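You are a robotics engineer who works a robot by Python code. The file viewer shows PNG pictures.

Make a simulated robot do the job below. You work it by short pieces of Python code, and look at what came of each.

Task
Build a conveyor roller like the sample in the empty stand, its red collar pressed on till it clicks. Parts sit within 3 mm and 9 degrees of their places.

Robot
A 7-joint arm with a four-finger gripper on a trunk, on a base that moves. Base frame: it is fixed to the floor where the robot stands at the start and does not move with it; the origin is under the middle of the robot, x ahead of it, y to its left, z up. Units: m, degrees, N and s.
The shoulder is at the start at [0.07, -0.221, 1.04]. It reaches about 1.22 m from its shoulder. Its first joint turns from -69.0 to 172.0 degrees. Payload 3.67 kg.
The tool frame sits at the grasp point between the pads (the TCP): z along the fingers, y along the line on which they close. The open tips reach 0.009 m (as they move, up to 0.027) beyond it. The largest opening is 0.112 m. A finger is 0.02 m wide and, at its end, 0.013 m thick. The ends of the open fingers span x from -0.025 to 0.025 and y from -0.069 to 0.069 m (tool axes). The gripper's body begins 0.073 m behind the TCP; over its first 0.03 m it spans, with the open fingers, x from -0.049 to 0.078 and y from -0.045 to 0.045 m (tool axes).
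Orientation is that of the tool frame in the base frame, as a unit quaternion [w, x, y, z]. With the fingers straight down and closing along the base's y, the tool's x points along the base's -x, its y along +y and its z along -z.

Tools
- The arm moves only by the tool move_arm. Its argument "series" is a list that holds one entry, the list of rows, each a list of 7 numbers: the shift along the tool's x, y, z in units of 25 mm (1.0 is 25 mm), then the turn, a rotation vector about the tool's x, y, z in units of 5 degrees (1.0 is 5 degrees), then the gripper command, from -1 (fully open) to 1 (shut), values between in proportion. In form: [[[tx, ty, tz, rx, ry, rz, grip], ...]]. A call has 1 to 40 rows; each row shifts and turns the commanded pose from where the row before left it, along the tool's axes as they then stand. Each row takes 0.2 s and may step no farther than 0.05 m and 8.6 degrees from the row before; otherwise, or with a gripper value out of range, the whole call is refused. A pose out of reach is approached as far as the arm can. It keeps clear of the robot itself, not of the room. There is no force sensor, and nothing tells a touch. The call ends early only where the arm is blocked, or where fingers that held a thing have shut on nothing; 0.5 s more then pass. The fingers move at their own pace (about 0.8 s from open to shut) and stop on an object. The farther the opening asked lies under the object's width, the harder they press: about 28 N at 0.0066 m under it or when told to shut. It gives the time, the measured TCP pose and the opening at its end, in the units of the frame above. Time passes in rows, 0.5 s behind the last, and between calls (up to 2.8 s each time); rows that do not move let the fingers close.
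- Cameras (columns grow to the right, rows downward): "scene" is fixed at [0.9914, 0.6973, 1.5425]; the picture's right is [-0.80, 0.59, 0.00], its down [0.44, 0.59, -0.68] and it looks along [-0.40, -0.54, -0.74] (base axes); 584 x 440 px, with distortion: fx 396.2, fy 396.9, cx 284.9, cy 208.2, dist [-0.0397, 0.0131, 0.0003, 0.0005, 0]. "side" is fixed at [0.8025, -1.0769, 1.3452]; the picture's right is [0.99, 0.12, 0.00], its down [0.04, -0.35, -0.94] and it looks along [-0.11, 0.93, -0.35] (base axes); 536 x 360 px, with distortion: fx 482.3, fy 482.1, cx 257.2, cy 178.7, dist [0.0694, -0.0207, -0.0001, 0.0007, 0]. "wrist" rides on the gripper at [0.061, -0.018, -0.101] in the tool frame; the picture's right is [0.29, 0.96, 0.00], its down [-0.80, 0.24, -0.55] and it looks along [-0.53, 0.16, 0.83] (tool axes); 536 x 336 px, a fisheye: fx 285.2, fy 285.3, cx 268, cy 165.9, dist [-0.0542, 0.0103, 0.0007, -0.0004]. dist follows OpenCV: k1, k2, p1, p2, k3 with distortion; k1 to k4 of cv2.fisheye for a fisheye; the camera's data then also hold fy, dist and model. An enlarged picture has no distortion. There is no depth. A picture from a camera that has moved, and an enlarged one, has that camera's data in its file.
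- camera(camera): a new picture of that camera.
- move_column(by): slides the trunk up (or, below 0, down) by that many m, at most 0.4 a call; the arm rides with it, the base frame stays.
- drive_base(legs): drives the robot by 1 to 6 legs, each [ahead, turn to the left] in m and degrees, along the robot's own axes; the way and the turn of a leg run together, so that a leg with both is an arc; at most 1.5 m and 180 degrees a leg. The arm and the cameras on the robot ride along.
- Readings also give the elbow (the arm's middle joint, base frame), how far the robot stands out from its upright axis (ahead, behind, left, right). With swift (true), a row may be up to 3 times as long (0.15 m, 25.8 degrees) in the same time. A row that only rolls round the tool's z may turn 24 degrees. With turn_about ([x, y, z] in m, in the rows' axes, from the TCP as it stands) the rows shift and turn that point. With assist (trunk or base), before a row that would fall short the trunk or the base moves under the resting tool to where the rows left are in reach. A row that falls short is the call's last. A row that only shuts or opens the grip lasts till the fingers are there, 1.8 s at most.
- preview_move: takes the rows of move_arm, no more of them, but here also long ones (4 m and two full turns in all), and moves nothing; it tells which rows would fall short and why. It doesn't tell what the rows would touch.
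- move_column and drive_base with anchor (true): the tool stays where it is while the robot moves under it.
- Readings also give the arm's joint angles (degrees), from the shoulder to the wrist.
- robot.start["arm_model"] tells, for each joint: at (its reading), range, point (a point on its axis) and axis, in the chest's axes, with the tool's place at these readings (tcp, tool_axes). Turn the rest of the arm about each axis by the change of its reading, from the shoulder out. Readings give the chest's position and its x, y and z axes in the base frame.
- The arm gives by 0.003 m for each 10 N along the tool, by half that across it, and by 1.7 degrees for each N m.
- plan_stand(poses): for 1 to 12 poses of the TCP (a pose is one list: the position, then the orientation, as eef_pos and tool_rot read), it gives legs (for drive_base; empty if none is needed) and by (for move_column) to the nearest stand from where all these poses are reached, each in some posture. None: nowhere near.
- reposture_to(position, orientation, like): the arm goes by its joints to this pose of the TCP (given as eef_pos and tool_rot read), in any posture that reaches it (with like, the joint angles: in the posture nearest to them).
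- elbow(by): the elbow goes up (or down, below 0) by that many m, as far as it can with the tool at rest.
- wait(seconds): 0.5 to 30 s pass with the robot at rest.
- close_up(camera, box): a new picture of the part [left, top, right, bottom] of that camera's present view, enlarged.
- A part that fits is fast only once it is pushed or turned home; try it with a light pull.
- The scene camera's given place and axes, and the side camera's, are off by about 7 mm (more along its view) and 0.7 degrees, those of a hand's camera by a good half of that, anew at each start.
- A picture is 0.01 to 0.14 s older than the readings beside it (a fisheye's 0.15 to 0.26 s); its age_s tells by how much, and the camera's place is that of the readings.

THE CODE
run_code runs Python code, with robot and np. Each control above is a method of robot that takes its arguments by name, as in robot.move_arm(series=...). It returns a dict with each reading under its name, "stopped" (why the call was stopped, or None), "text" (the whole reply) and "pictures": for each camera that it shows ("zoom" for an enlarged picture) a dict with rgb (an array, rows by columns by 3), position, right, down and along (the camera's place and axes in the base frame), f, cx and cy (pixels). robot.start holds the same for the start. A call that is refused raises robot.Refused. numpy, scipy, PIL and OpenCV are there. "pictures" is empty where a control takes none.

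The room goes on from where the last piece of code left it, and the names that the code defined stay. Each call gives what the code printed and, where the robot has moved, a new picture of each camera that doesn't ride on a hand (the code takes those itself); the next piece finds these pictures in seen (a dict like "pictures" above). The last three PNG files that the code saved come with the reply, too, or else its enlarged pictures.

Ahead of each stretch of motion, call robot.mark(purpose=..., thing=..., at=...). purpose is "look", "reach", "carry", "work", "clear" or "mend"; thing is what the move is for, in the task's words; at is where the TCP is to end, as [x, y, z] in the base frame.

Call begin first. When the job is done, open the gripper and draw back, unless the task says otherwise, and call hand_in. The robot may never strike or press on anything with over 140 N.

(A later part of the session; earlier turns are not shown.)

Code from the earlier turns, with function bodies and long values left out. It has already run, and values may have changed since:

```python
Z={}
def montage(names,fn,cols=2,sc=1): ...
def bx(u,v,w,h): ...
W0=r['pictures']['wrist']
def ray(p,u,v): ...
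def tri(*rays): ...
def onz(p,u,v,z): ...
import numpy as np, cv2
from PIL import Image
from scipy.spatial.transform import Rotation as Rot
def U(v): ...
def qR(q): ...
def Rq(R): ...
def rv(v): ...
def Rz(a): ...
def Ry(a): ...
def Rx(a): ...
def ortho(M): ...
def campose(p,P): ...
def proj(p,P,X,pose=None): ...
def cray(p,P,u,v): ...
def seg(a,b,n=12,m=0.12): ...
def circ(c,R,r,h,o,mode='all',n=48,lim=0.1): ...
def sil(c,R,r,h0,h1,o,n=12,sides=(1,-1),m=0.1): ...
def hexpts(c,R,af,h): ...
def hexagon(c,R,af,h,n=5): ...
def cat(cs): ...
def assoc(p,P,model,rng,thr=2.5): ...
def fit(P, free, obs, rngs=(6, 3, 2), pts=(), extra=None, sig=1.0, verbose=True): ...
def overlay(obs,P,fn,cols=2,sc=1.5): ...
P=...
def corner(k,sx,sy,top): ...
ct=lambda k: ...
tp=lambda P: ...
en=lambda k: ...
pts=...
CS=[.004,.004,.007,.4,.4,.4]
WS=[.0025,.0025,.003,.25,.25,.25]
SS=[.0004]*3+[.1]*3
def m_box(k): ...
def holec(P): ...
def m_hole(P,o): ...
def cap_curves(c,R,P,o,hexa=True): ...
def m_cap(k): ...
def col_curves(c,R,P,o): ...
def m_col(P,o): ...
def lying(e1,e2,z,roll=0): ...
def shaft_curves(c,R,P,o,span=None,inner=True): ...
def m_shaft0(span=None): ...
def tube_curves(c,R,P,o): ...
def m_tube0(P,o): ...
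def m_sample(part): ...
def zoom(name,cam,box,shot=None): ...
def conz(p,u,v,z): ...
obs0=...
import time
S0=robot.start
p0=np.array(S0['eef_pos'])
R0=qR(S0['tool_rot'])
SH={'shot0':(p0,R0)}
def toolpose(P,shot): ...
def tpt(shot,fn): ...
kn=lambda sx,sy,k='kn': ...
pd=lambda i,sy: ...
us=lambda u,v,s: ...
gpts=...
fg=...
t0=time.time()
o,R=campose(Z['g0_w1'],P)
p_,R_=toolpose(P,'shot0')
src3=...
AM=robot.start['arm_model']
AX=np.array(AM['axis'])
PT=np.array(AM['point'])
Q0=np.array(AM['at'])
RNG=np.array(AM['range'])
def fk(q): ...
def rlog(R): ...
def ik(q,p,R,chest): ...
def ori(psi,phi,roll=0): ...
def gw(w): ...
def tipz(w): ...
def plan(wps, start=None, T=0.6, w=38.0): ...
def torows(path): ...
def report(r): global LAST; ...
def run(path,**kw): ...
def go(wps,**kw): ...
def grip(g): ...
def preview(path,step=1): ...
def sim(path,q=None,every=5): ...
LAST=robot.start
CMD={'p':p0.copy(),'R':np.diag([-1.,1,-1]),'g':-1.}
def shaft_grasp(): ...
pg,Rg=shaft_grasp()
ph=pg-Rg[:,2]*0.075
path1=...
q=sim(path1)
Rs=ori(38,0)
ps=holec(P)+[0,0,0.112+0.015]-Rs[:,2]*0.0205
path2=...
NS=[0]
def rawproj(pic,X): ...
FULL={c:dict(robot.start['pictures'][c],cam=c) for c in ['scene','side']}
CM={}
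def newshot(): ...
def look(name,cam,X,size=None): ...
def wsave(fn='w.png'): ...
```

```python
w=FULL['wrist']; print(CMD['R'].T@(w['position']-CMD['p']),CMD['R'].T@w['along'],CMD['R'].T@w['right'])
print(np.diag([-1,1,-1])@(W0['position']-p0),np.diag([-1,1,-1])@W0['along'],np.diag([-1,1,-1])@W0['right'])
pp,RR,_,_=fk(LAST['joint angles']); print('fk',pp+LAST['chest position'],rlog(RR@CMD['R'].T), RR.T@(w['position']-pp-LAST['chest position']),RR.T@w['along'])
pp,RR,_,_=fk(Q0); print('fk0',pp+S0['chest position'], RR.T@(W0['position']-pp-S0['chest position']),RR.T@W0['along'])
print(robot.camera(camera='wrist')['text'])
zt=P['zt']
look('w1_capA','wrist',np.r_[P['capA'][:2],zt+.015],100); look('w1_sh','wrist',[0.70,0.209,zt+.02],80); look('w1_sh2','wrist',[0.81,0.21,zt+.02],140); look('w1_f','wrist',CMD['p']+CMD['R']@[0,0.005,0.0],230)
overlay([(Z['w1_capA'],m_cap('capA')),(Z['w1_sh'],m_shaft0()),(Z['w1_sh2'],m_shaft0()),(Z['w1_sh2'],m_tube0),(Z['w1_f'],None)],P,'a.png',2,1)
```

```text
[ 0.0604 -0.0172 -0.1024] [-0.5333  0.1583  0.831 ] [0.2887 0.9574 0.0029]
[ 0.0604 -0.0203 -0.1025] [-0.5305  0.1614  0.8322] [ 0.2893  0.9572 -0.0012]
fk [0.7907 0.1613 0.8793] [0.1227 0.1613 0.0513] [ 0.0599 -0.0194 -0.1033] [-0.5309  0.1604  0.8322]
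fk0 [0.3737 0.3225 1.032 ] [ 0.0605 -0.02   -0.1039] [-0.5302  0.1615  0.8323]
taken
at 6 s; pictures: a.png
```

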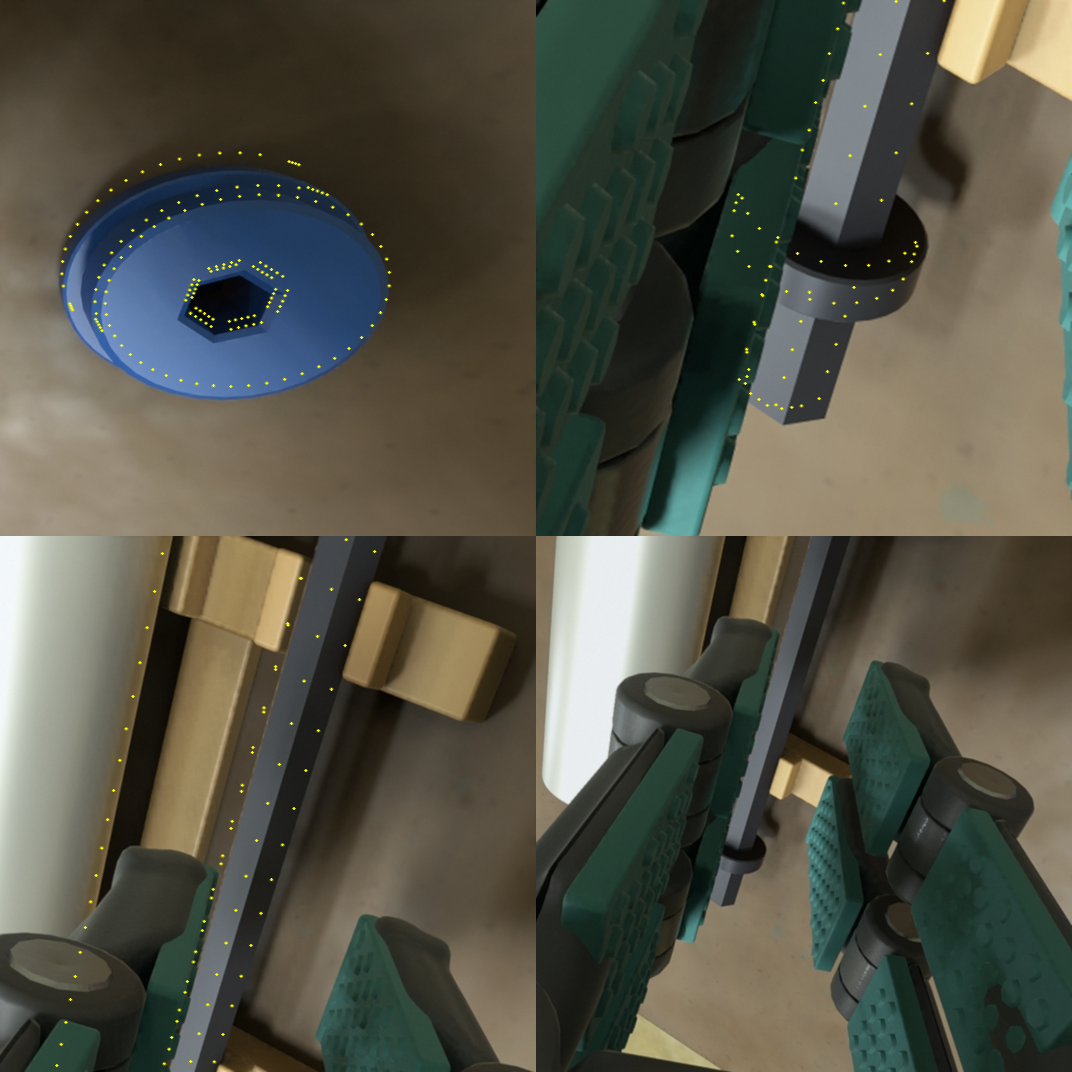

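```python
MP=np.array([0.061,-0.018,-0.101]); MR=ortho(np.diag([-1.,1,-1])@np.array([W0['right'],W0['down'],W0['along']]).T); MG=np.array([0.0605,-0.0192,-0.103])
RAW={}
def fuse(k,rd,w):
    pr,Rr=np.array(rd['eef_pos']),qR(rd['tool_rot']); pf,Rf,_,_=fk(rd['joint angles']); C=ortho(np.array(rd['chest axes']).T); pf=C@pf+rd['chest position']; Rf=C@Rf
    Rc=ortho(np.array([w['right'],w['down'],w['along']]).T)@MR.T; pc=w['position']-Rc@MG
    RAW[k]=(pr,Rr,pf,Rf,pc,Rc); SH[k]=(0.3*pr+0.3*pf+0.4*pc,ortho(0.3*Rr+0.3*Rf+0.4*Rc))
    return SH[k]
def fixw(p):
    t,R=SH[p['shot']]; p['position']=t+R@MP; p['R0']=R@MR
fuse('shot0',S0,W0); fuse('shot1',LAST,FULL['wrist'])
for p in Z.values():
    if p['cam']=='wrist': fixw(p)
_zoom=zoom
def zoom(name,cam,box,shot=None):
    p=_zoom(name,cam,box,shot)
    if shot: fixw(p)
    return p
def newshot():
    NS[0]+=1; k='shot%d'%NS[0]; r=robot.camera(camera='wrist'); w=FULL['wrist']=dict(r['pictures']['wrist'],cam='wrist',shot=k)
    p,R=fuse(k,LAST,w); fixw(w); CM[k]=(CMD['p'].copy(),CMD['R'].copy()); P[k]=np.zeros(6)
    print(k,'minus cmd (read, fk, cam):',*[(np.round((RAW[k][i]-CMD['p'])*1e3,1),np.round(rlog(RAW[k][i+1]@CMD['R'].T),2)) for i in (0,2,4)])
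    return k
P.update({'scr':np.array([0.019,0.039,-0.085]),'scr2':np.array([0.019,0.039,-0.13]),'kn1':np.array([0.0265,0.0238,-0.022])})
P['cam_wrist'][:3]=MR.T@(np.array([0.0593,-0.0154,-0.0976])-MP)
ft=lambda shot,k,sx,sy:tpt(shot,lambda P:P[k]*[sx,sy,1])
gpts1=[(Z['w1_f'],ft('shot1','kn1',1,-1),(139,155)),(Z['w1_f'],ft('shot1','kn1',1,1),(450,242)),(Z['g1_sc'],ft('shot1','kn1',1,-1),us(366,460,1.5)),(Z['g1_sc'],ft('shot1','kn1',1,1),us(282,409,1.5)),
 (Z['g1_sc'],ft('shot1','scr',1,-1),us(293,152,1.5)),(Z['g1_sc'],ft('shot1','scr',-1,-1),us(477,59,1.5)),
 (Z['g1_sd'],ft('shot1','scr',-1,1),us(341,247,1.5)),(Z['g1_sd'],ft('shot1','scr',1,1),us(492,254,1.5)),(Z['g1_sd'],ft('shot1','scr2',-1,1),us(344,137,1.5)),(Z['g1_sd'],ft('shot1','scr2',1,1),us(499,143,1.5)),
 (Z['sd_grip2'],ft('shot0','scr',1,-1),us(405,17,2)),(Z['sd_grip2'],ft('shot0','scr',-1,-1),us(637,21,2)),(Z['g0_b'],ft('shot0','scr',-1,1),us(407,46,1.5)),(Z['sc_grip2'],ft('shot0','scr',1,1),(456,77)),
 (Z['sc_grip'],ft('shot0','scr2',-1,1),(357,142)),(Z['sc_grip'],ft('shot0','scr2',1,1),(410,115))]
ini=[(Z['w1_capA'],ct('capA'),(230,305)),(Z['w1_sh'],lambda P:np.r_[P['shaft'][:2],P['zt']+P['shaft'][2]],(253,404))]
fit(P,{'shot1':(0,[.003]*3+[.3]*3)},[],rngs=(1,),pts=ini)
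def polymask(p,poly,keep=False):
    m=np.zeros(p['rgb'].shape[:2],np.uint8); cv2.fillPoly(m,[np.array(poly,np.int32)],1); p['mask']=(m>0) if keep else (m==0)
polymask(Z['w1_sh'],[(0,0),(325,0),(190,535),(0,535)]); polymask(Z['w1_sh2'],[(0,300),(222,300),(170,535),(0,535)])
obs1=[(Z['w1_capA'],m_cap('capA')),(Z['w1_sh'],m_shaft0()),(Z['w1_sh2'],m_shaft0()),(Z['w1_sh2'],m_tube0)]
fit(P,{'shot1':(0,[.003]*3+[.5]*3)},obs1,rngs=(8,4,2))
fg.update({'shot1':(0,SS),'scr':(None,.01),'scr2':(None,.01),'kn1':(None,[.0003,.002,.002])})
fit(P,fg,obs0+obs1,rngs=(2,2),pts=gpts+gpts1+pts[17:26])
print('cam in tool',MP+MR@P['cam_wrist'][:3])
overlay(obs1,P,'a.png',3,1)
```

```text
edges []
pts [0.1 0.1]
shot1 [ 0.0024  0.0002  0.0014 -0.0262 -0.0843 -0.1756] +- [0.0008 0.0011 0.0008 0.2714 0.2695 0.1173]
edges [('w1_capA', 157, 0.19), ('w1_sh', 40, 0.5), ('w1_sh2', 55, 0.36), ('w1_sh2', 9, 0.45)]
shot1 [ 0.0034  0.0002  0.0009 -0.0773  0.2014 -0.0155] +- [0.0002 0.0003 0.0001 0.0802 0.0543 0.0226]
edges [('sc_stand', 48, 0.14), ('sd_stand', 48, 0.14), ('w0_b', 48, 0.08), ('sc_stand', 60, 0.71), ('sd_stand', 60, 0.6), ('sc_capA', 168, 0.14), ('sd_capA', 171, 0.16), ('sc_capB', 169, 0.16), ('sd_capB', 170, 0.12), ('w0_c', 165, 0.16), ('sc_col', 101, 0.55), ('sc_sh1', 109, 0.27), ('sc_sh2', 88, 0.22), ('sd_sh1', 113, 0.32), ('sd_sh2', 87, 0.24), ('sc_sh1', 41, 0.18), ('sc_sh2', 67, 0.21), ('sd_sh1', 52, 0.42), ('sd_sh2', 55, 0.28), ('sc_top', 197, 0.28), ('sd_top', 180, 0.37), ('sc_bot', 74, 0.38), ('sd_bot', 63, 0.16), ('w1_capA', 157, 0.15), ('w1_sh', 40, 0.3), ('w1_sh2', 54, 0.29), ('w1_sh2', 9, 0.02)]
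pts [2.  0.4 0.6 0.1 0.8 1.  2.4 2.5 1.5 0.8 0.5 1.8 1.2 0.8 1.2 0.7 2.9 0.2 0.8 1.3 3.6 0.6 1.9 2.5 1.2 1.8 0.4 0.4 0.6 0.8 0.5 0.2 0.4 0.7 1.  1.2 0.6
 0.6 1.5 1.4 0.8 0.9 1.6 1.2 1.1 1.5 2.3]
cam_scene [-0.0019 -0.0014  0.0117  0.1363 -0.1188  0.2377] +- [0.0008 0.0006 0.0009 0.0272 0.0454 0.0363]
cam_side [ 0.0019 -0.003   0.0086  0.0325 -0.2777 -0.1229] +- [0.0012 0.0006 0.0014 0.0201 0.0478 0.0237]
cam_wrist [ 0.0022  0.0003  0.0047  0.71   -0.2098 -0.2204] +- [0.0001 0.0002 0.0004 0.0545 0.0485 0.0323]
shot0 [-0.0005  0.0002 -0.0004  0.0443 -0.0241 -0.0153] +- [0.0004 0.0004 0.0003 0.0436 0.0524 0.0505]
zt 0.7784 +- [0.0005]
stand [ 0.7541 -0.1181  7.9059] +- [0.0004 0.0005 0.1274]
sstand [0.9349 0.109  7.8827] +- [0.0005 0.0005 0.1564]
stand_d [0.0701 0.0801 0.03  ] +- [0.0001 0.0002 0.0001]
kn [ 0.0263  0.0694 -0.0397] +- [0.0001 0.0002 0.0004]
bp [ 0.0261  0.0278 -0.0778] +- [0.0004 0.0004 0.0005]
pad [0.0252 0.0048 0.0565 0.0089] +- [0.0001 0.0001 0.0001 0.0004]
cap_d [0.025  0.0085 0.0217 0.0251 0.0015 0.0139 0.0115 0.0013] +- [0.     0.0001 0.     0.0001 0.     0.     0.     0.0001]
capA [ 0.8263  0.0544 -8.8335] +- [0.0004 0.0004 0.7867]
capB [0.6125 0.303  7.5137] +- [0.0003 0.0003 1.0038]
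col [0.9335 0.3967] +- [0.0005 0.0005]
shaft [ 0.6758  0.2085  0.0196  0.857  -0.1806] +- [0.0003 0.0003 0.0001 0.0543 0.3119]
sh_d [0.0111 0.025  0.0066 0.012  0.2114 0.2314 0.0044] +- [0.     0.0001 0.0001 0.0001 0.0002 0.0003 0.    ]
tube [0.7152 0.2631 0.0391 0.8619] +- [0.0003 0.0004 0.0001 0.0696]
tube_d [0.025  0.0223 0.1596] +- [0.     0.     0.0002]
samp [0.0083 0.1867 0.1867 0.2078] +- [0.0001 0.0002 0.0002 0.0003]
shot1 [ 0.0006 -0.0002  0.0005 -0.029  -0.0276  0.011 ] +- [0.0004 0.0004 0.0003 0.0528 0.0488 0.0542]
scr [ 0.019   0.0407 -0.0869] +- [0.0001 0.0002 0.0004]
scr2 [ 0.0191  0.041  -0.129 ] +- [0.0002 0.0003 0.0005]
kn1 [ 0.0262  0.0236 -0.0216] +- [0.0001 0.0001 0.0004]
cam in tool [ 0.0589 -0.015  -0.0973]
at 6 s; pictures: a.png
```

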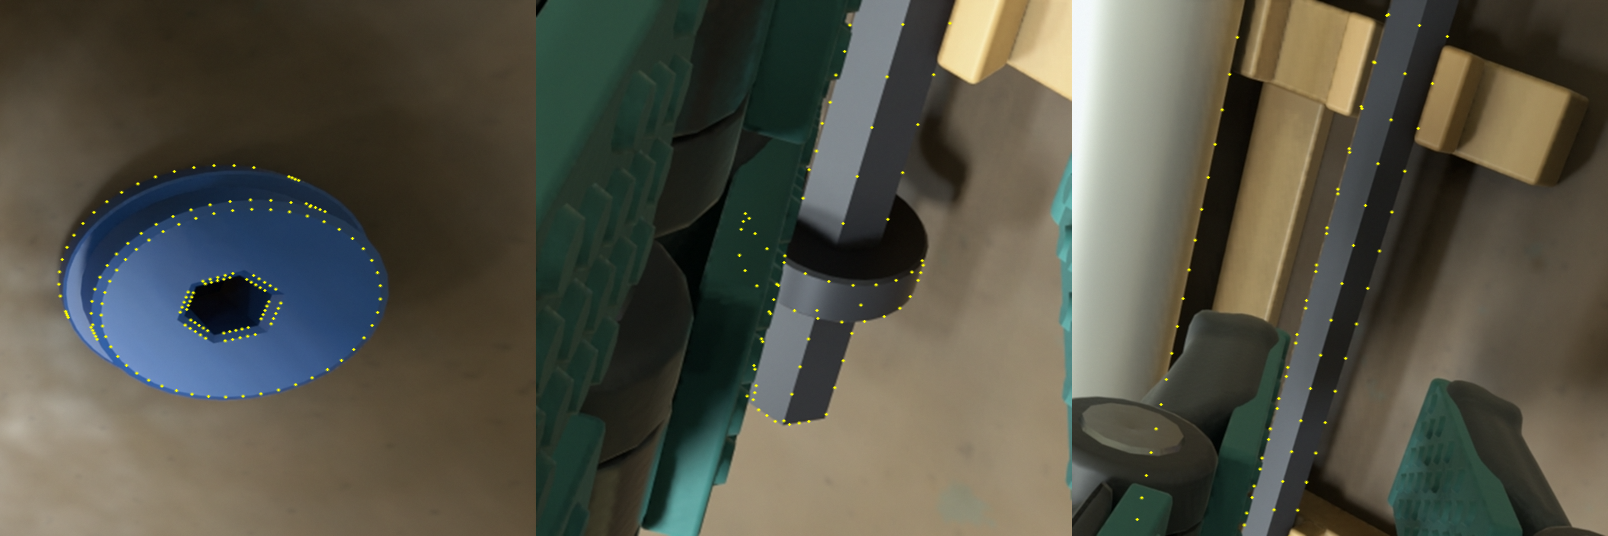

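```python
def offs(k):
    p,R=toolpose(P,k); pc,Rc=CM[k]; return p-pc,R@Rc.T
dp,dR=offs('shot1'); print(dp,rlog(dR))
pg,Rg=shaft_grasp(); print(pg)
overlay(obs1[:1],P,'b.png',1,1.5)
robot.mark(purpose='reach',thing='shaft',at=[float(x) for x in pg])
path=plan([(pg-dp,dR.T@Rg,None,0.08)]); path.append((path[-1][0],path[-1][1],1.0))
r=run(path); k=newshot(); wsave()
look('g2_sc','scene',pg,80); look('g2_sd','side',pg,80); montage(['g2_sc','g2_sd'],'a.png',2,1.2)
```

```text
[ 0.     -0.0011 -0.001 ] [0.0925 0.1689 0.0397]
[0.7879 0.1999 0.8158]
9 rows t 8.4 stopped None pos [0.7887, 0.2003, 0.8172] err mm [ 0.8 -0.7  0.4] rot err [-0.11  0.15  0.13] open 0.0111
   q [106.5, 12.9, 62.8, 85.4, 127.6, 43.1, 53.3] elbow [0.571, -0.305, 1.1695] chest [0.0007, -0.0003, 1.0393]
shot2 minus cmd (read, fk, cam): (array([ 0.8, -0.7,  0.4]), array([-0.11,  0.15,  0.13])) (array([ 1.2, -1.3, -0.4]), array([-0.  , -0.03,  0.24])) (array([ 1.1, -0. , -2. ]), array([0.08, 0.11, 0.18]))
a.png [('g2_sc', (443, 584, 3)), ('g2_sd', (357, 536, 3))]
at 8 s; pictures: scene, side, b.png, w.png, a.png
```

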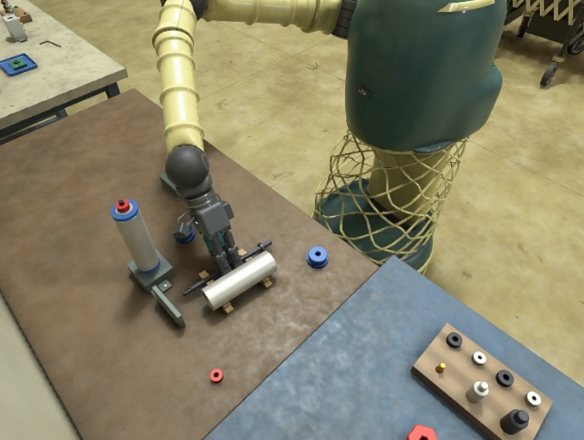

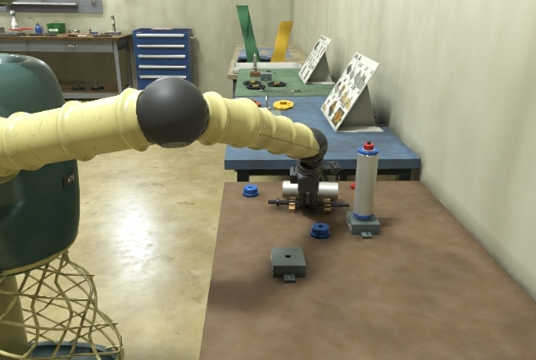

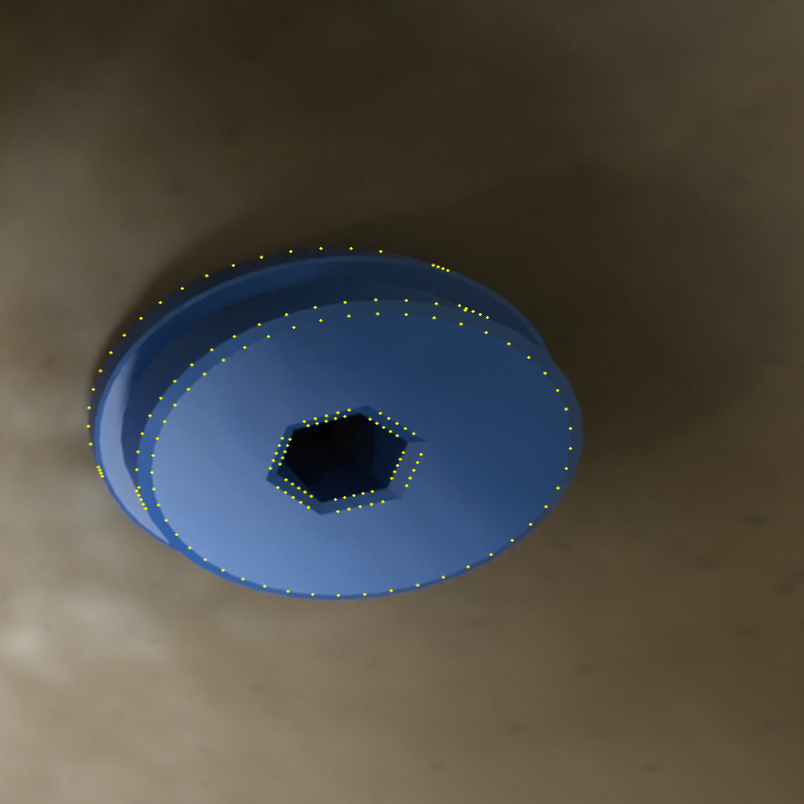

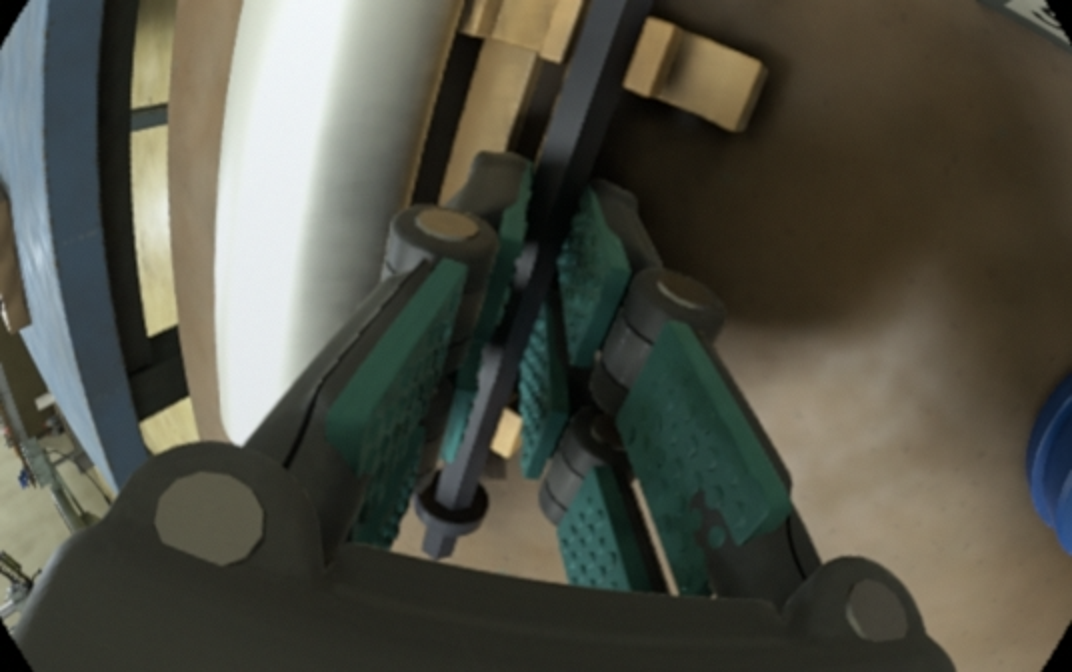

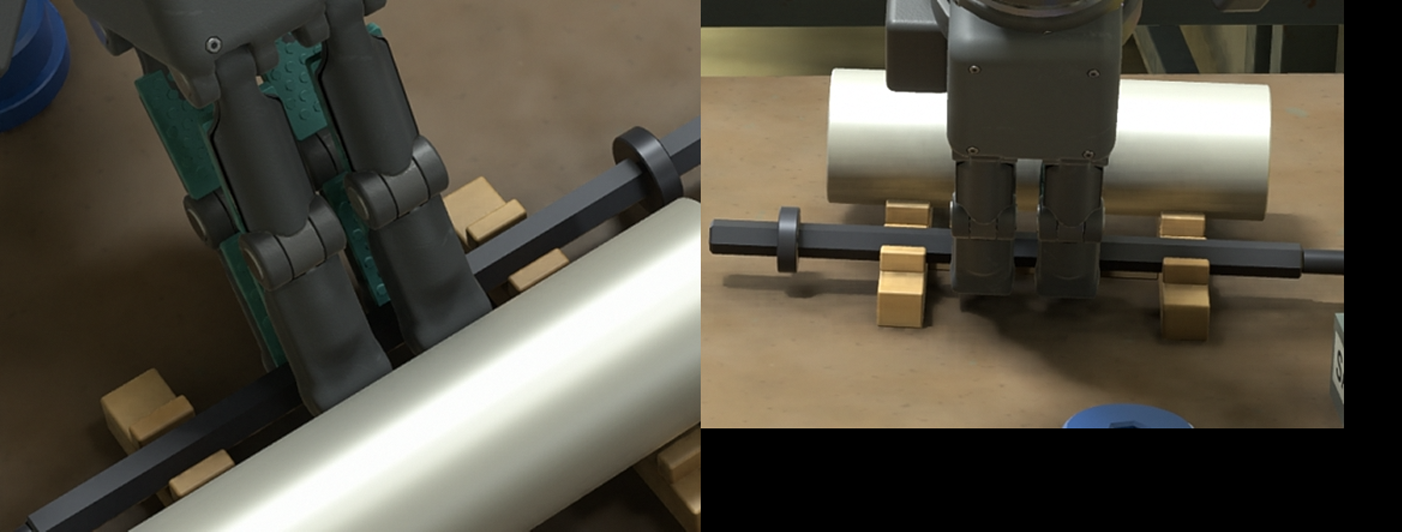

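```python
def boxpts(x,y,z,n=4): return np.array([[a,b,c] for a in np.linspace(*x,n) for b in np.linspace(*y,n) for c in np.linspace(*z,n)])
def handpts(w):
    t=tipz(w); L=[boxpts((-.027,.027),(-.045,.045),(-.14,-.069)),boxpts((-.049,0),(-.02,.02),(-.135,-.09)),boxpts((.045,.085),(-.04,.004),(-.135,-.092))]
    for s in(1,-1): L+=[boxpts((-.025,.025),(s*w/2,s*(w/2+.013)),(t-.04,t)),boxpts((-.0265,.0265),(s*w/2,s*(w/2+.0225)),(t-.058,t-.04),2)]
    a=np.arange(12)*np.pi/6; L+=[np.c_[.05*np.cos(a),.05*np.sin(a),a*0+z] for z in(-.16,-.2,-.22,-.25)]
    return np.concatenate(L)
def dcyl(X,c,a,r,h):
    s=(X-c)@a; d=np.linalg.norm(X-c-np.outer(s,a),axis=1)-r; e=np.maximum(-s,s-h); return np.where((d>0)&(e>0),np.hypot(d,e),np.maximum(d,e))
def dbox(X,c,yaw,h):
    q=abs((X-c)@Rz(yaw))-h; return np.linalg.norm(np.maximum(q,0),axis=1)+np.minimum(q.max(1),0)
EZ=np.array([0,0,1.]); zt=P['zt']
e0=conz(Z['sd_capB'],60,105,zt); e1=conz(Z['sd_capB'],26,355,zt); print('edge',e0,e1)
OB={'table':lambda X:dbox(X,e1+Rz(7.9)@[0.5,0,-.02],7.9,[.5,2,.02]),'sample':lambda X:dcyl(X,np.r_[P['sstand'][:2],zt],EZ,.025,.24),
 'sstand':lambda X:dbox(X,np.r_[P['sstand'][:2],zt],7.9,[.035,.04,.03]),'stand':lambda X:dbox(X,np.r_[P['stand'][:2],zt],7.9,[.035,.04,.03]),
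 'plate':lambda X:dbox(X,np.array([0.95,0.21,zt]),7.9,[.015,.062,.07]),'rack':lambda X:dbox(X,np.array([0.797,0.245,zt]),1,[.06,.065,.025]),
 'tube':lambda X:dcyl(X,np.r_[P['tube'][:2],zt+.039],Rz(.86)[:,0],.025,.16),'capA':lambda X:dcyl(X,np.r_[P['capA'][:2],zt],EZ,.025,.025),'capB':lambda X:dcyl(X,np.r_[P['capB'][:2],zt],EZ,.025,.025)}
def check(path,held=None,w=None,skip=0):
    out={}
    for i,(p,R,g) in enumerate(path):
        if i<skip: continue
        for nm,T in [('hand',handpts(w or (1-g)*0.056))]+([('held',held)] if held is not None else []):
            X=p+T@R.T
            for k,f in OB.items():
                d=float(f(X).min())
                if d<out.get((nm,k),(0.06,))[0]: out[(nm,k)]=(round(d,4),i)
    print(len(path),'rows; near:',out); return out
def rodpts(c,a,r,h,n=14):
    u=U(np.cross(a,[.3,.5,.8])); v=np.cross(a,u); return np.array([c+a*s+r*(np.cos(t)*u+np.sin(t)*v) for s in np.linspace(0,h,n) for t in np.arange(8)*np.pi/4])
held=rodpts(np.array([-0.112,0,0.0205]),np.array([1.,0,0]),.0065,.232)
Rs=ori(37.9,0); ps=holec(P)+[0,0,0.112+0.014]-Rs[:,2]*0.0205
c=CMD['p']; Rm=CMD['R']@rv(rlog(CMD['R'].T@Rs)*0.2)
path=plan([(c+[0,0,0.035],CMD['R'],None,.08),(c+[-0.035,-0.02,0.11],Rm,None,.15),(ps+[0,0,0.04],Rs,None,.2),(ps,Rs,None,.07)])
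o=check(path,held,0.011,skip=2); sim(path)
assert all(d>0.004 for d,i in o.values()) and o.get(('held','sample'),(1,))[0]>0.03
robot.mark(purpose='carry',thing='shaft',at=[float(x) for x in ps-[0,0,0.039]])
r=run(path); k=newshot(); wsave()
H=holec(P)
look('s3_sc','scene',H+[0,0,.025]); look('s3_sd','side',H+[0,0,.025]); look('s3_sct','scene',H+[0,0,.2]); look('s3_sdt','side',H+[0,0,.2]); look('s3_w','wrist',H+[0,0,.02],70)
montage(['s3_sc','s3_sd','s3_w','s3_sct','s3_sdt'],'a.png',3)
```

```text
edge [0.5113 0.4011 0.7784] [0.5454 0.1574 0.7784]
21 rows; near: {('hand', 'table'): (0.0298, 2), ('hand', 'sample'): (0.0423, 2), ('hand', 'rack'): (0.0048, 2), ('hand', 'tube'): (0.0108, 2), ('held', 'table'): (0.0364, 2), ('held', 'plate'): (0.0267, 2), ('held', 'rack'): (0.0124, 2), ('held', 'tube'): (0.0223, 2), ('held', 'sample'): (0.0505, 8), ('held', 'stand'): (0.014, 20)}
4 [0.773 0.193 0.883] [114.  15.  61.  93. 123.  38.  58.] [ 0.54 -0.32  1.23] 
9 [0.748 0.075 0.943] [131.  25.  46. 117.  48.  19. 114.] [ 0.45 -0.41  1.34] 
14 [ 0.74  -0.083  0.967] [111.  56.  60. 129.  -7.  32. 112.] [ 0.37 -0.64  1.14] 
19 [ 0.738 -0.131  0.937] [ 97.  63.  68. 128. -33.  30. 119.] [ 0.33 -0.67  1.06] 
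20 [ 0.738 -0.131  0.934] [ 97.  63.  68. 128. -33.  30. 119.] [ 0.33 -0.67  1.06] 
21 rows t 9.8 stopped stopped in row 6: the held thing left the tool; the commanded pose is now the measured one pos [0.7683, 0.1874, 0.8907] err mm [ 30.4 318.  -43.7] rot err [-6.04 80.28 -4.95] open 0.0
   q [115.2, 15.6, 60.8, 94.3, 121.4, 36.8, 59.3] elbow [0.5401, -0.33, 1.2441] chest [-0.0006, -0.0006, 1.0391]
t: 9.8
eef_pos: [0.7683, 0.1874, 0.8907]
tool_rot: [-0.264, 0.961, 0.033, 0.077]
opening: 0.0
joint angles: [115.2, 15.6, 60.8, 94.3, 121.4, 36.8, 59.3]
elbow: [0.5401, -0.33, 1.2441]
joints allow a turn about the tool's z of: [140.0, -240.0]
trunk travel left (down, up): [-0.488, 0.352]
robot x, y, heading: [0.0008, -0.0004, 0.1]
stands out: [0.838, 0.28, 0.3, 0.419]
chest position: [-0.0006, -0.0006, 1.0391]
chest axes: [[1.0, 0.0002, 0.0008], [-0.0002, 1.0, 0.0004], [-0.0008, -0.0004, 1.0]]
stopped in row 6: the held thing left the tool; the commanded pose is now the measured one
shot3 minus cmd (read, fk, cam): (array([ 30.4, 318. , -43.7]), array([-6.04, 80.28, -4.95])) (array([ 31.7, 317.4, -46.2]), array([-6.04, 80.21, -5.03])) (array([ 32.4, 317.4, -44.6]), array([-5.97, 80.19, -5.01]))
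s3_w out of view 568.2149105821582 338.53047598790164
Traceback (most recent call last):
  File "code15", line 40, in <module>
    montage(['s3_sc','s3_sd','s3_w','s3_sct','s3_sdt'],'a.png',3)
    ~~~~~~~^^^^^^^^^^^^^^^^^^^^^^^^^^^^^^^^^^^^^^^^^^^^^^^^^^^^^^
  File "code2", line 9, in montage
    ims=[Z[n]['rgb'] for n in names]
         ~^^^
KeyError: 's3_w'
at 10 s; pictures: scene, side, w.png
```

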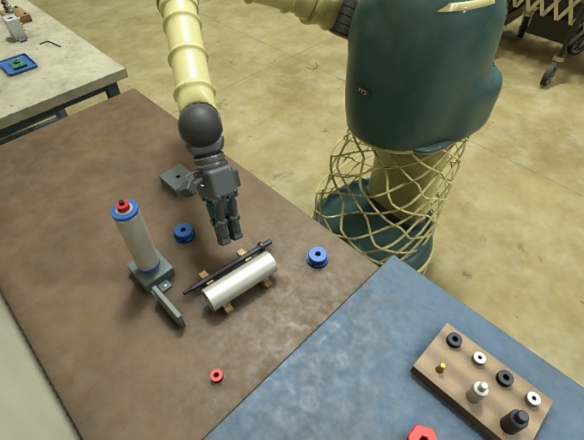

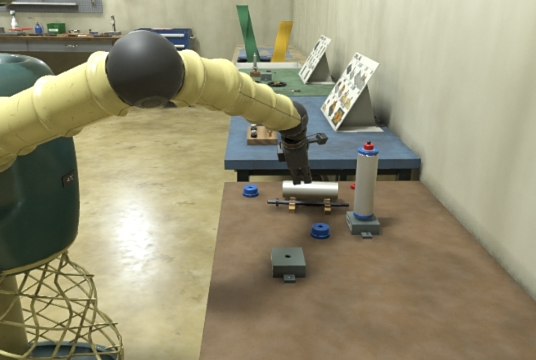

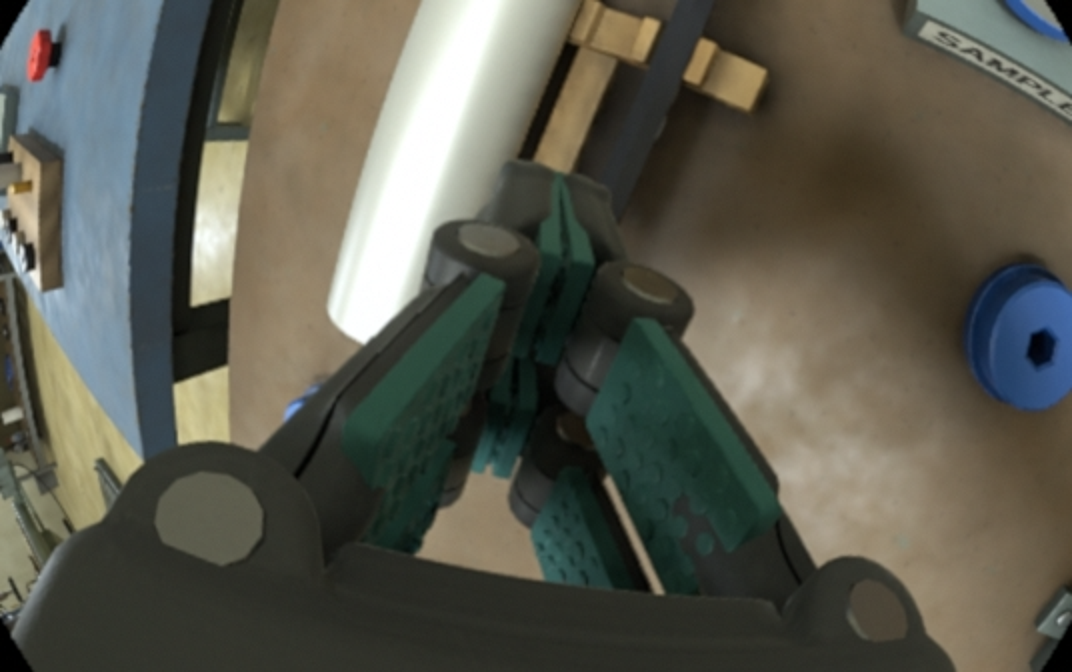

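```python
CMD['p'],CMD['R']=SH['shot3'][0].copy(),SH['shot3'][1].copy(); CM['shot3']=(CMD['p'].copy(),CMD['R'].copy())
sh_old=P['shaft'].copy()
zoom('sc_sh1b','scene',bx(255,252,66,50)); zoom('sc_sh2b','scene',bx(205,288,66,50)); zoom('sd_sh1b','side',bx(285,197,66,44)); zoom('sd_sh2b','side',bx(333,197,66,44))
ob=[(Z[n],m) for n in ['sc_sh1b','sc_sh2b','sd_sh1b','sd_sh2b'] for m in (m_shaft0(),m_tube0)]
overlay(ob,P,'a.png',2,1.2)
Q=dict(P); fit(Q,{'shaft':(None,[.003,.003,.002,1,10]),'tube':(None,[.003,.003,.002,1])},ob,rngs=(8,4,2)); print('old',P['shaft'],P['tube'])
Q2=dict(P); ob2=[(Z[n],m_shaft0([(-1,0.06),(0.15,1)])) for n in ['g2_sc','g2_sd']]; fit(Q2,{'shaft':(None,[.003,.003,.002,1,10])},ob2,rngs=(6,3,2))
def m_pads(shot,w):
    def f(P,o):
        p,R=toolpose(P,shot); t=tipz(w); out=[]
        for s in(1,-1):
            for x0,x1 in[(-.025,-.005),(.005,.025)]:
                C=[p+R@[x,s*w/2,z] for x,z in[(x0,t-.042),(x0,t),(x1,t),(x1,t-.042)]]; out+=[seg(C[i],C[i+1],12,0) for i in range(3)]
        return out
    return f
overlay(ob2+[(Z[n],m_pads('shot2',0.011)) for n in ['g2_sc','g2_sd']],Q2,'b.png',2,1.6)
look('w3_f','wrist',CMD['p']+CMD['R']@[0,0.0,0.0],200); look('g3_sc','scene',CMD['p'],66)
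overlay([(Z['w3_f'],m_pads('shot3',0)),(Z['g3_sc'],m_pads('shot3',0))],P,'c.png',2,1.5)
```

```text
edges [('sc_sh1b', 111, 0.19), ('sc_sh1b', 41, 0.23), ('sc_sh2b', 87, 0.11), ('sc_sh2b', 65, 0.19), ('sd_sh1b', 115, 0.32), ('sd_sh1b', 46, 0.45), ('sd_sh2b', 86, 0.35), ('sd_sh2b', 53, 0.27)]
shaft [  0.6745   0.2063   0.0204   1.0986 -21.6156] +- [0.     0.0001 0.     0.0223 0.3635]
tube [0.7151 0.2642 0.0391 1.0586] +- [0.     0.0001 0.0001 0.0481]
old [ 0.6758  0.2085  0.0196  0.857  -0.1806] [0.7152 0.2631 0.0391 0.8619]
edges [('g2_sc', 79, 0.18), ('g2_sd', 120, 0.25)]
shaft [ 0.6757  0.2082  0.0196  0.9732 -0.2773] +- [0.0001 0.0001 0.0001 0.0422 0.7247]
at 10 s; pictures: a.png, b.png, c.png
```

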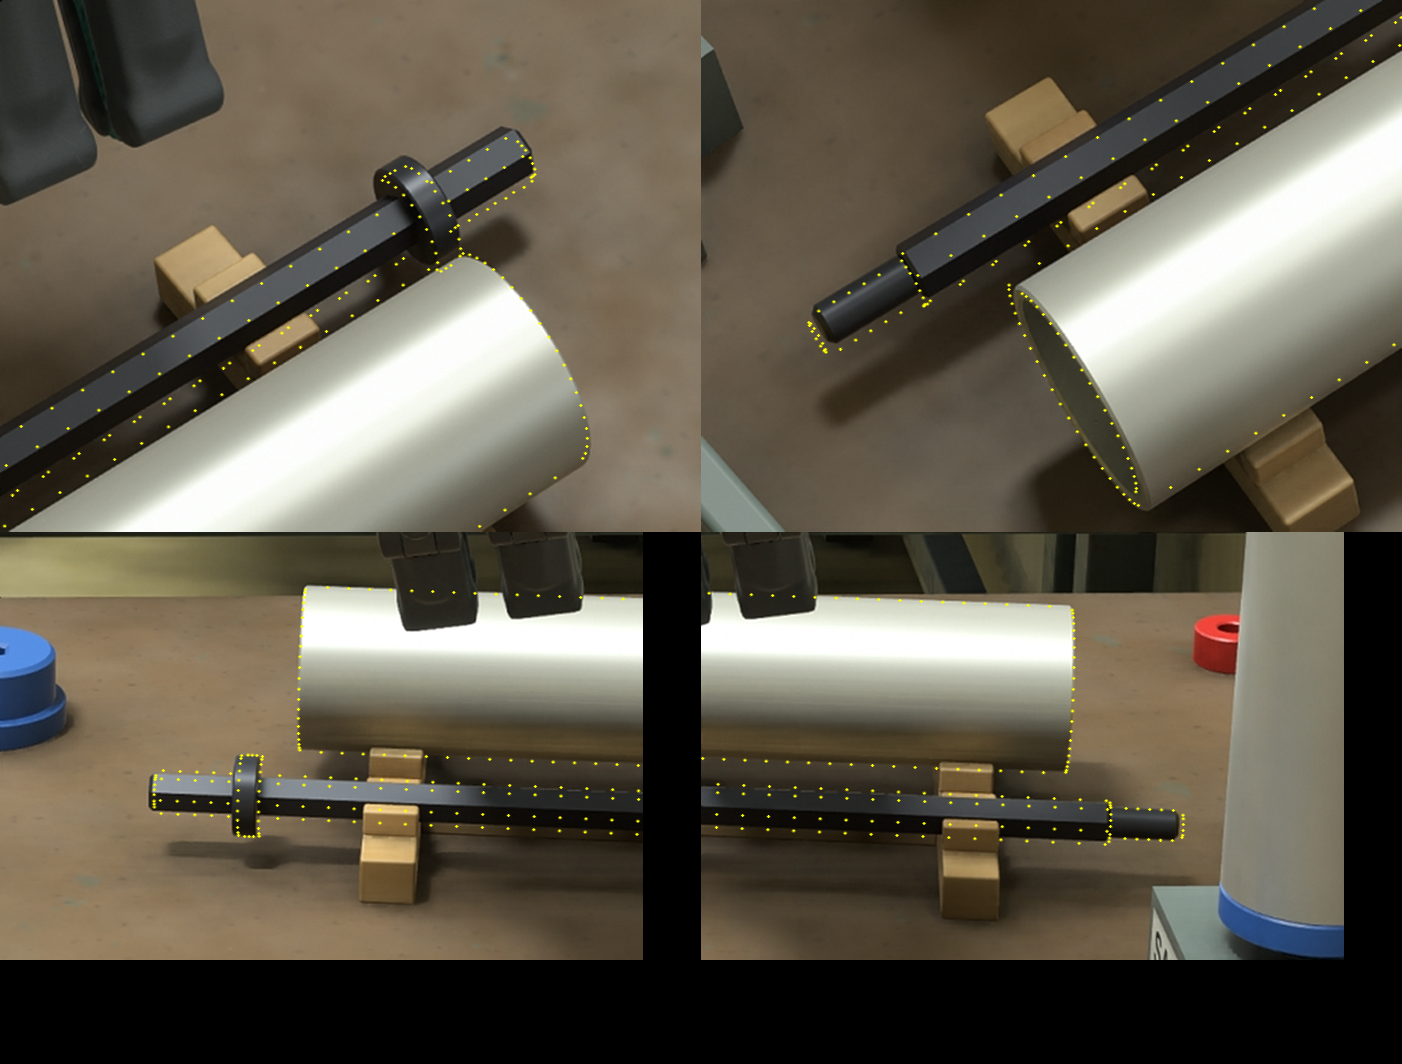

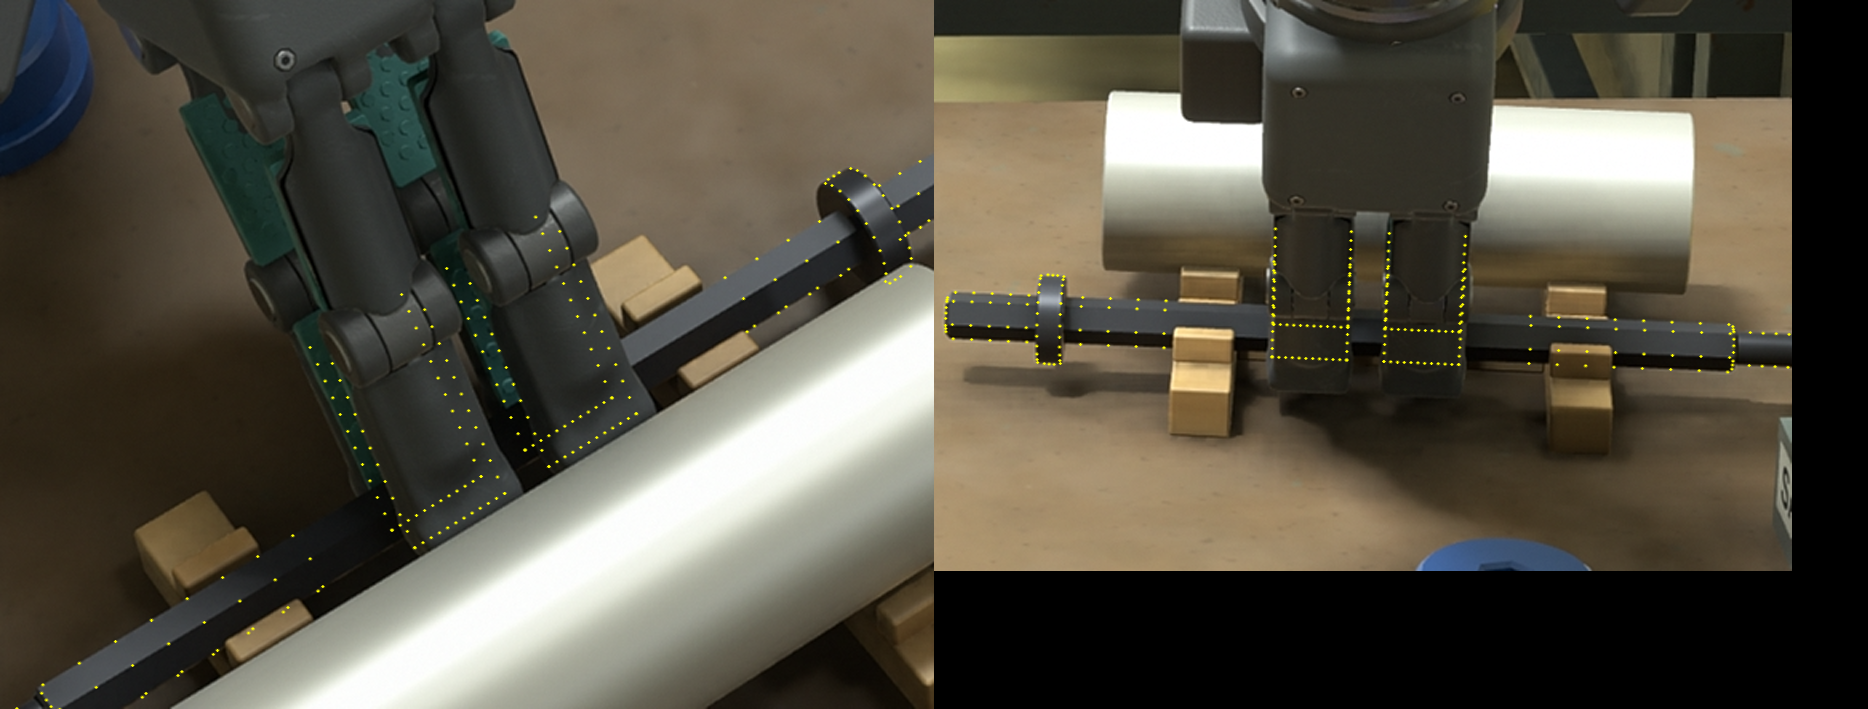

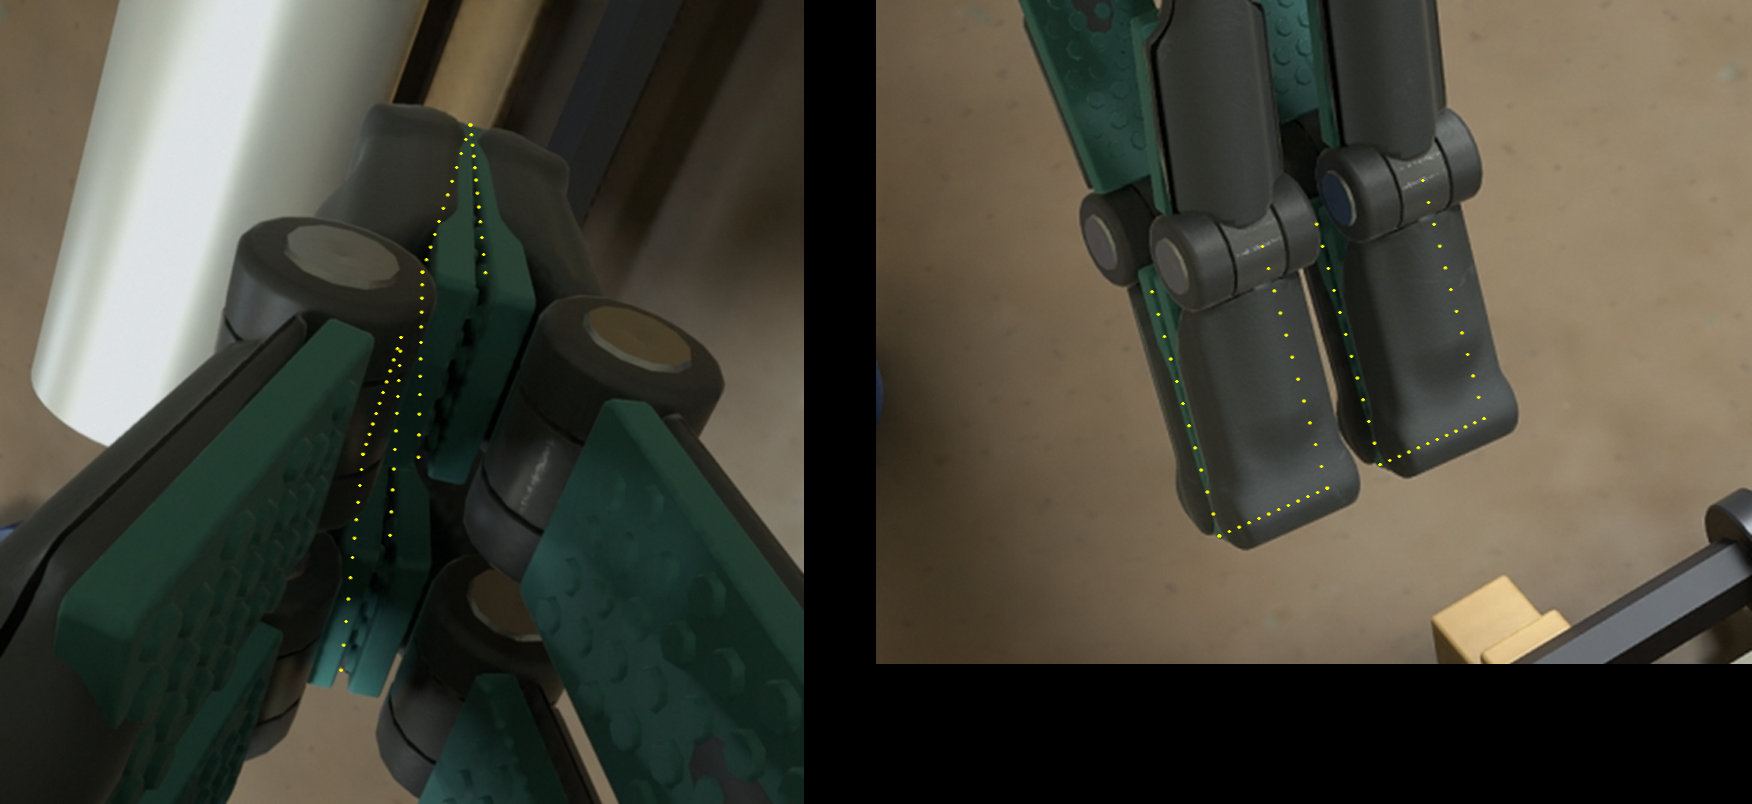

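```python
for a,b,box in [('sd_sh1','sd_sh1b',(290,255,360,315)),('sd_sh2','sd_sh2b',(190,265,260,330)),('sc_sh2','sc_sh2b',(440,370,560,440)),('sc_sh1','sc_sh1b',(120,180,195,240))]:
    A,B=[cv2.cvtColor(Z[n]['rgb'][box[1]:box[3],box[0]:box[2]],cv2.COLOR_RGB2GRAY).astype(np.float32) for n in(a,b)]
    print(a,cv2.findTransformECC(A,B,np.eye(2,3,dtype=np.float32),cv2.MOTION_TRANSLATION)[1][:,2])
for ns in (['g1_sd'],['g2_sc','g2_sd']):
    Q3=dict(P); fit(Q3,{'tube':(None,[.003,.003,1e-5,1])},[(Z[n],m_tube0) for n in ns],rngs=(5,3,2))
p2,R2=toolpose(P,'shot2'); s=Q2['shaft']; print('shaft in tool at grasp',R2.T@(np.r_[s[:2]+0.112*Rz(s[3])[:2,0],zt+s[2]]-p2))
look('w3_r','wrist',[0.845,0.215,zt+.015],110); look('w3_r2','wrist',[0.845,0.205,zt+.015],60)
zoom('sd_mid','side',bx(312,205,50,33)); zoom('sc_mid','scene',bx(228,268,60,45))
montage(['w3_r','w3_r2','sd_mid','sc_mid'],'a.png',2,1.3)
```

```text
sd_sh1 [-0.0126  0.8496]
sd_sh2 [0.5238 0.3667]
sc_sh2 [ 0.5037 -0.9078]
sc_sh1 [-1.4419 -1.8972]
edges [('g1_sd', 86, 0.29)]
tube [0.715  0.2632 0.0391 0.9285] +- [0.0001 0.0004 0.     0.2482]
edges [('g2_sc', 33, 0.1), ('g2_sd', 76, 0.31)]
tube [0.715  0.2631 0.0391 0.8261] +- [0.0001 0.0001 0.     0.0815]
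shaft in tool at grasp [-0.0011  0.0006  0.0204]
a.png [('w3_r', (536, 536, 3)), ('w3_r2', (536, 536, 3)), ('sd_mid', (357, 536, 3)), ('sc_mid', (443, 584, 3))]
at 10 s; pictures: a.png
```

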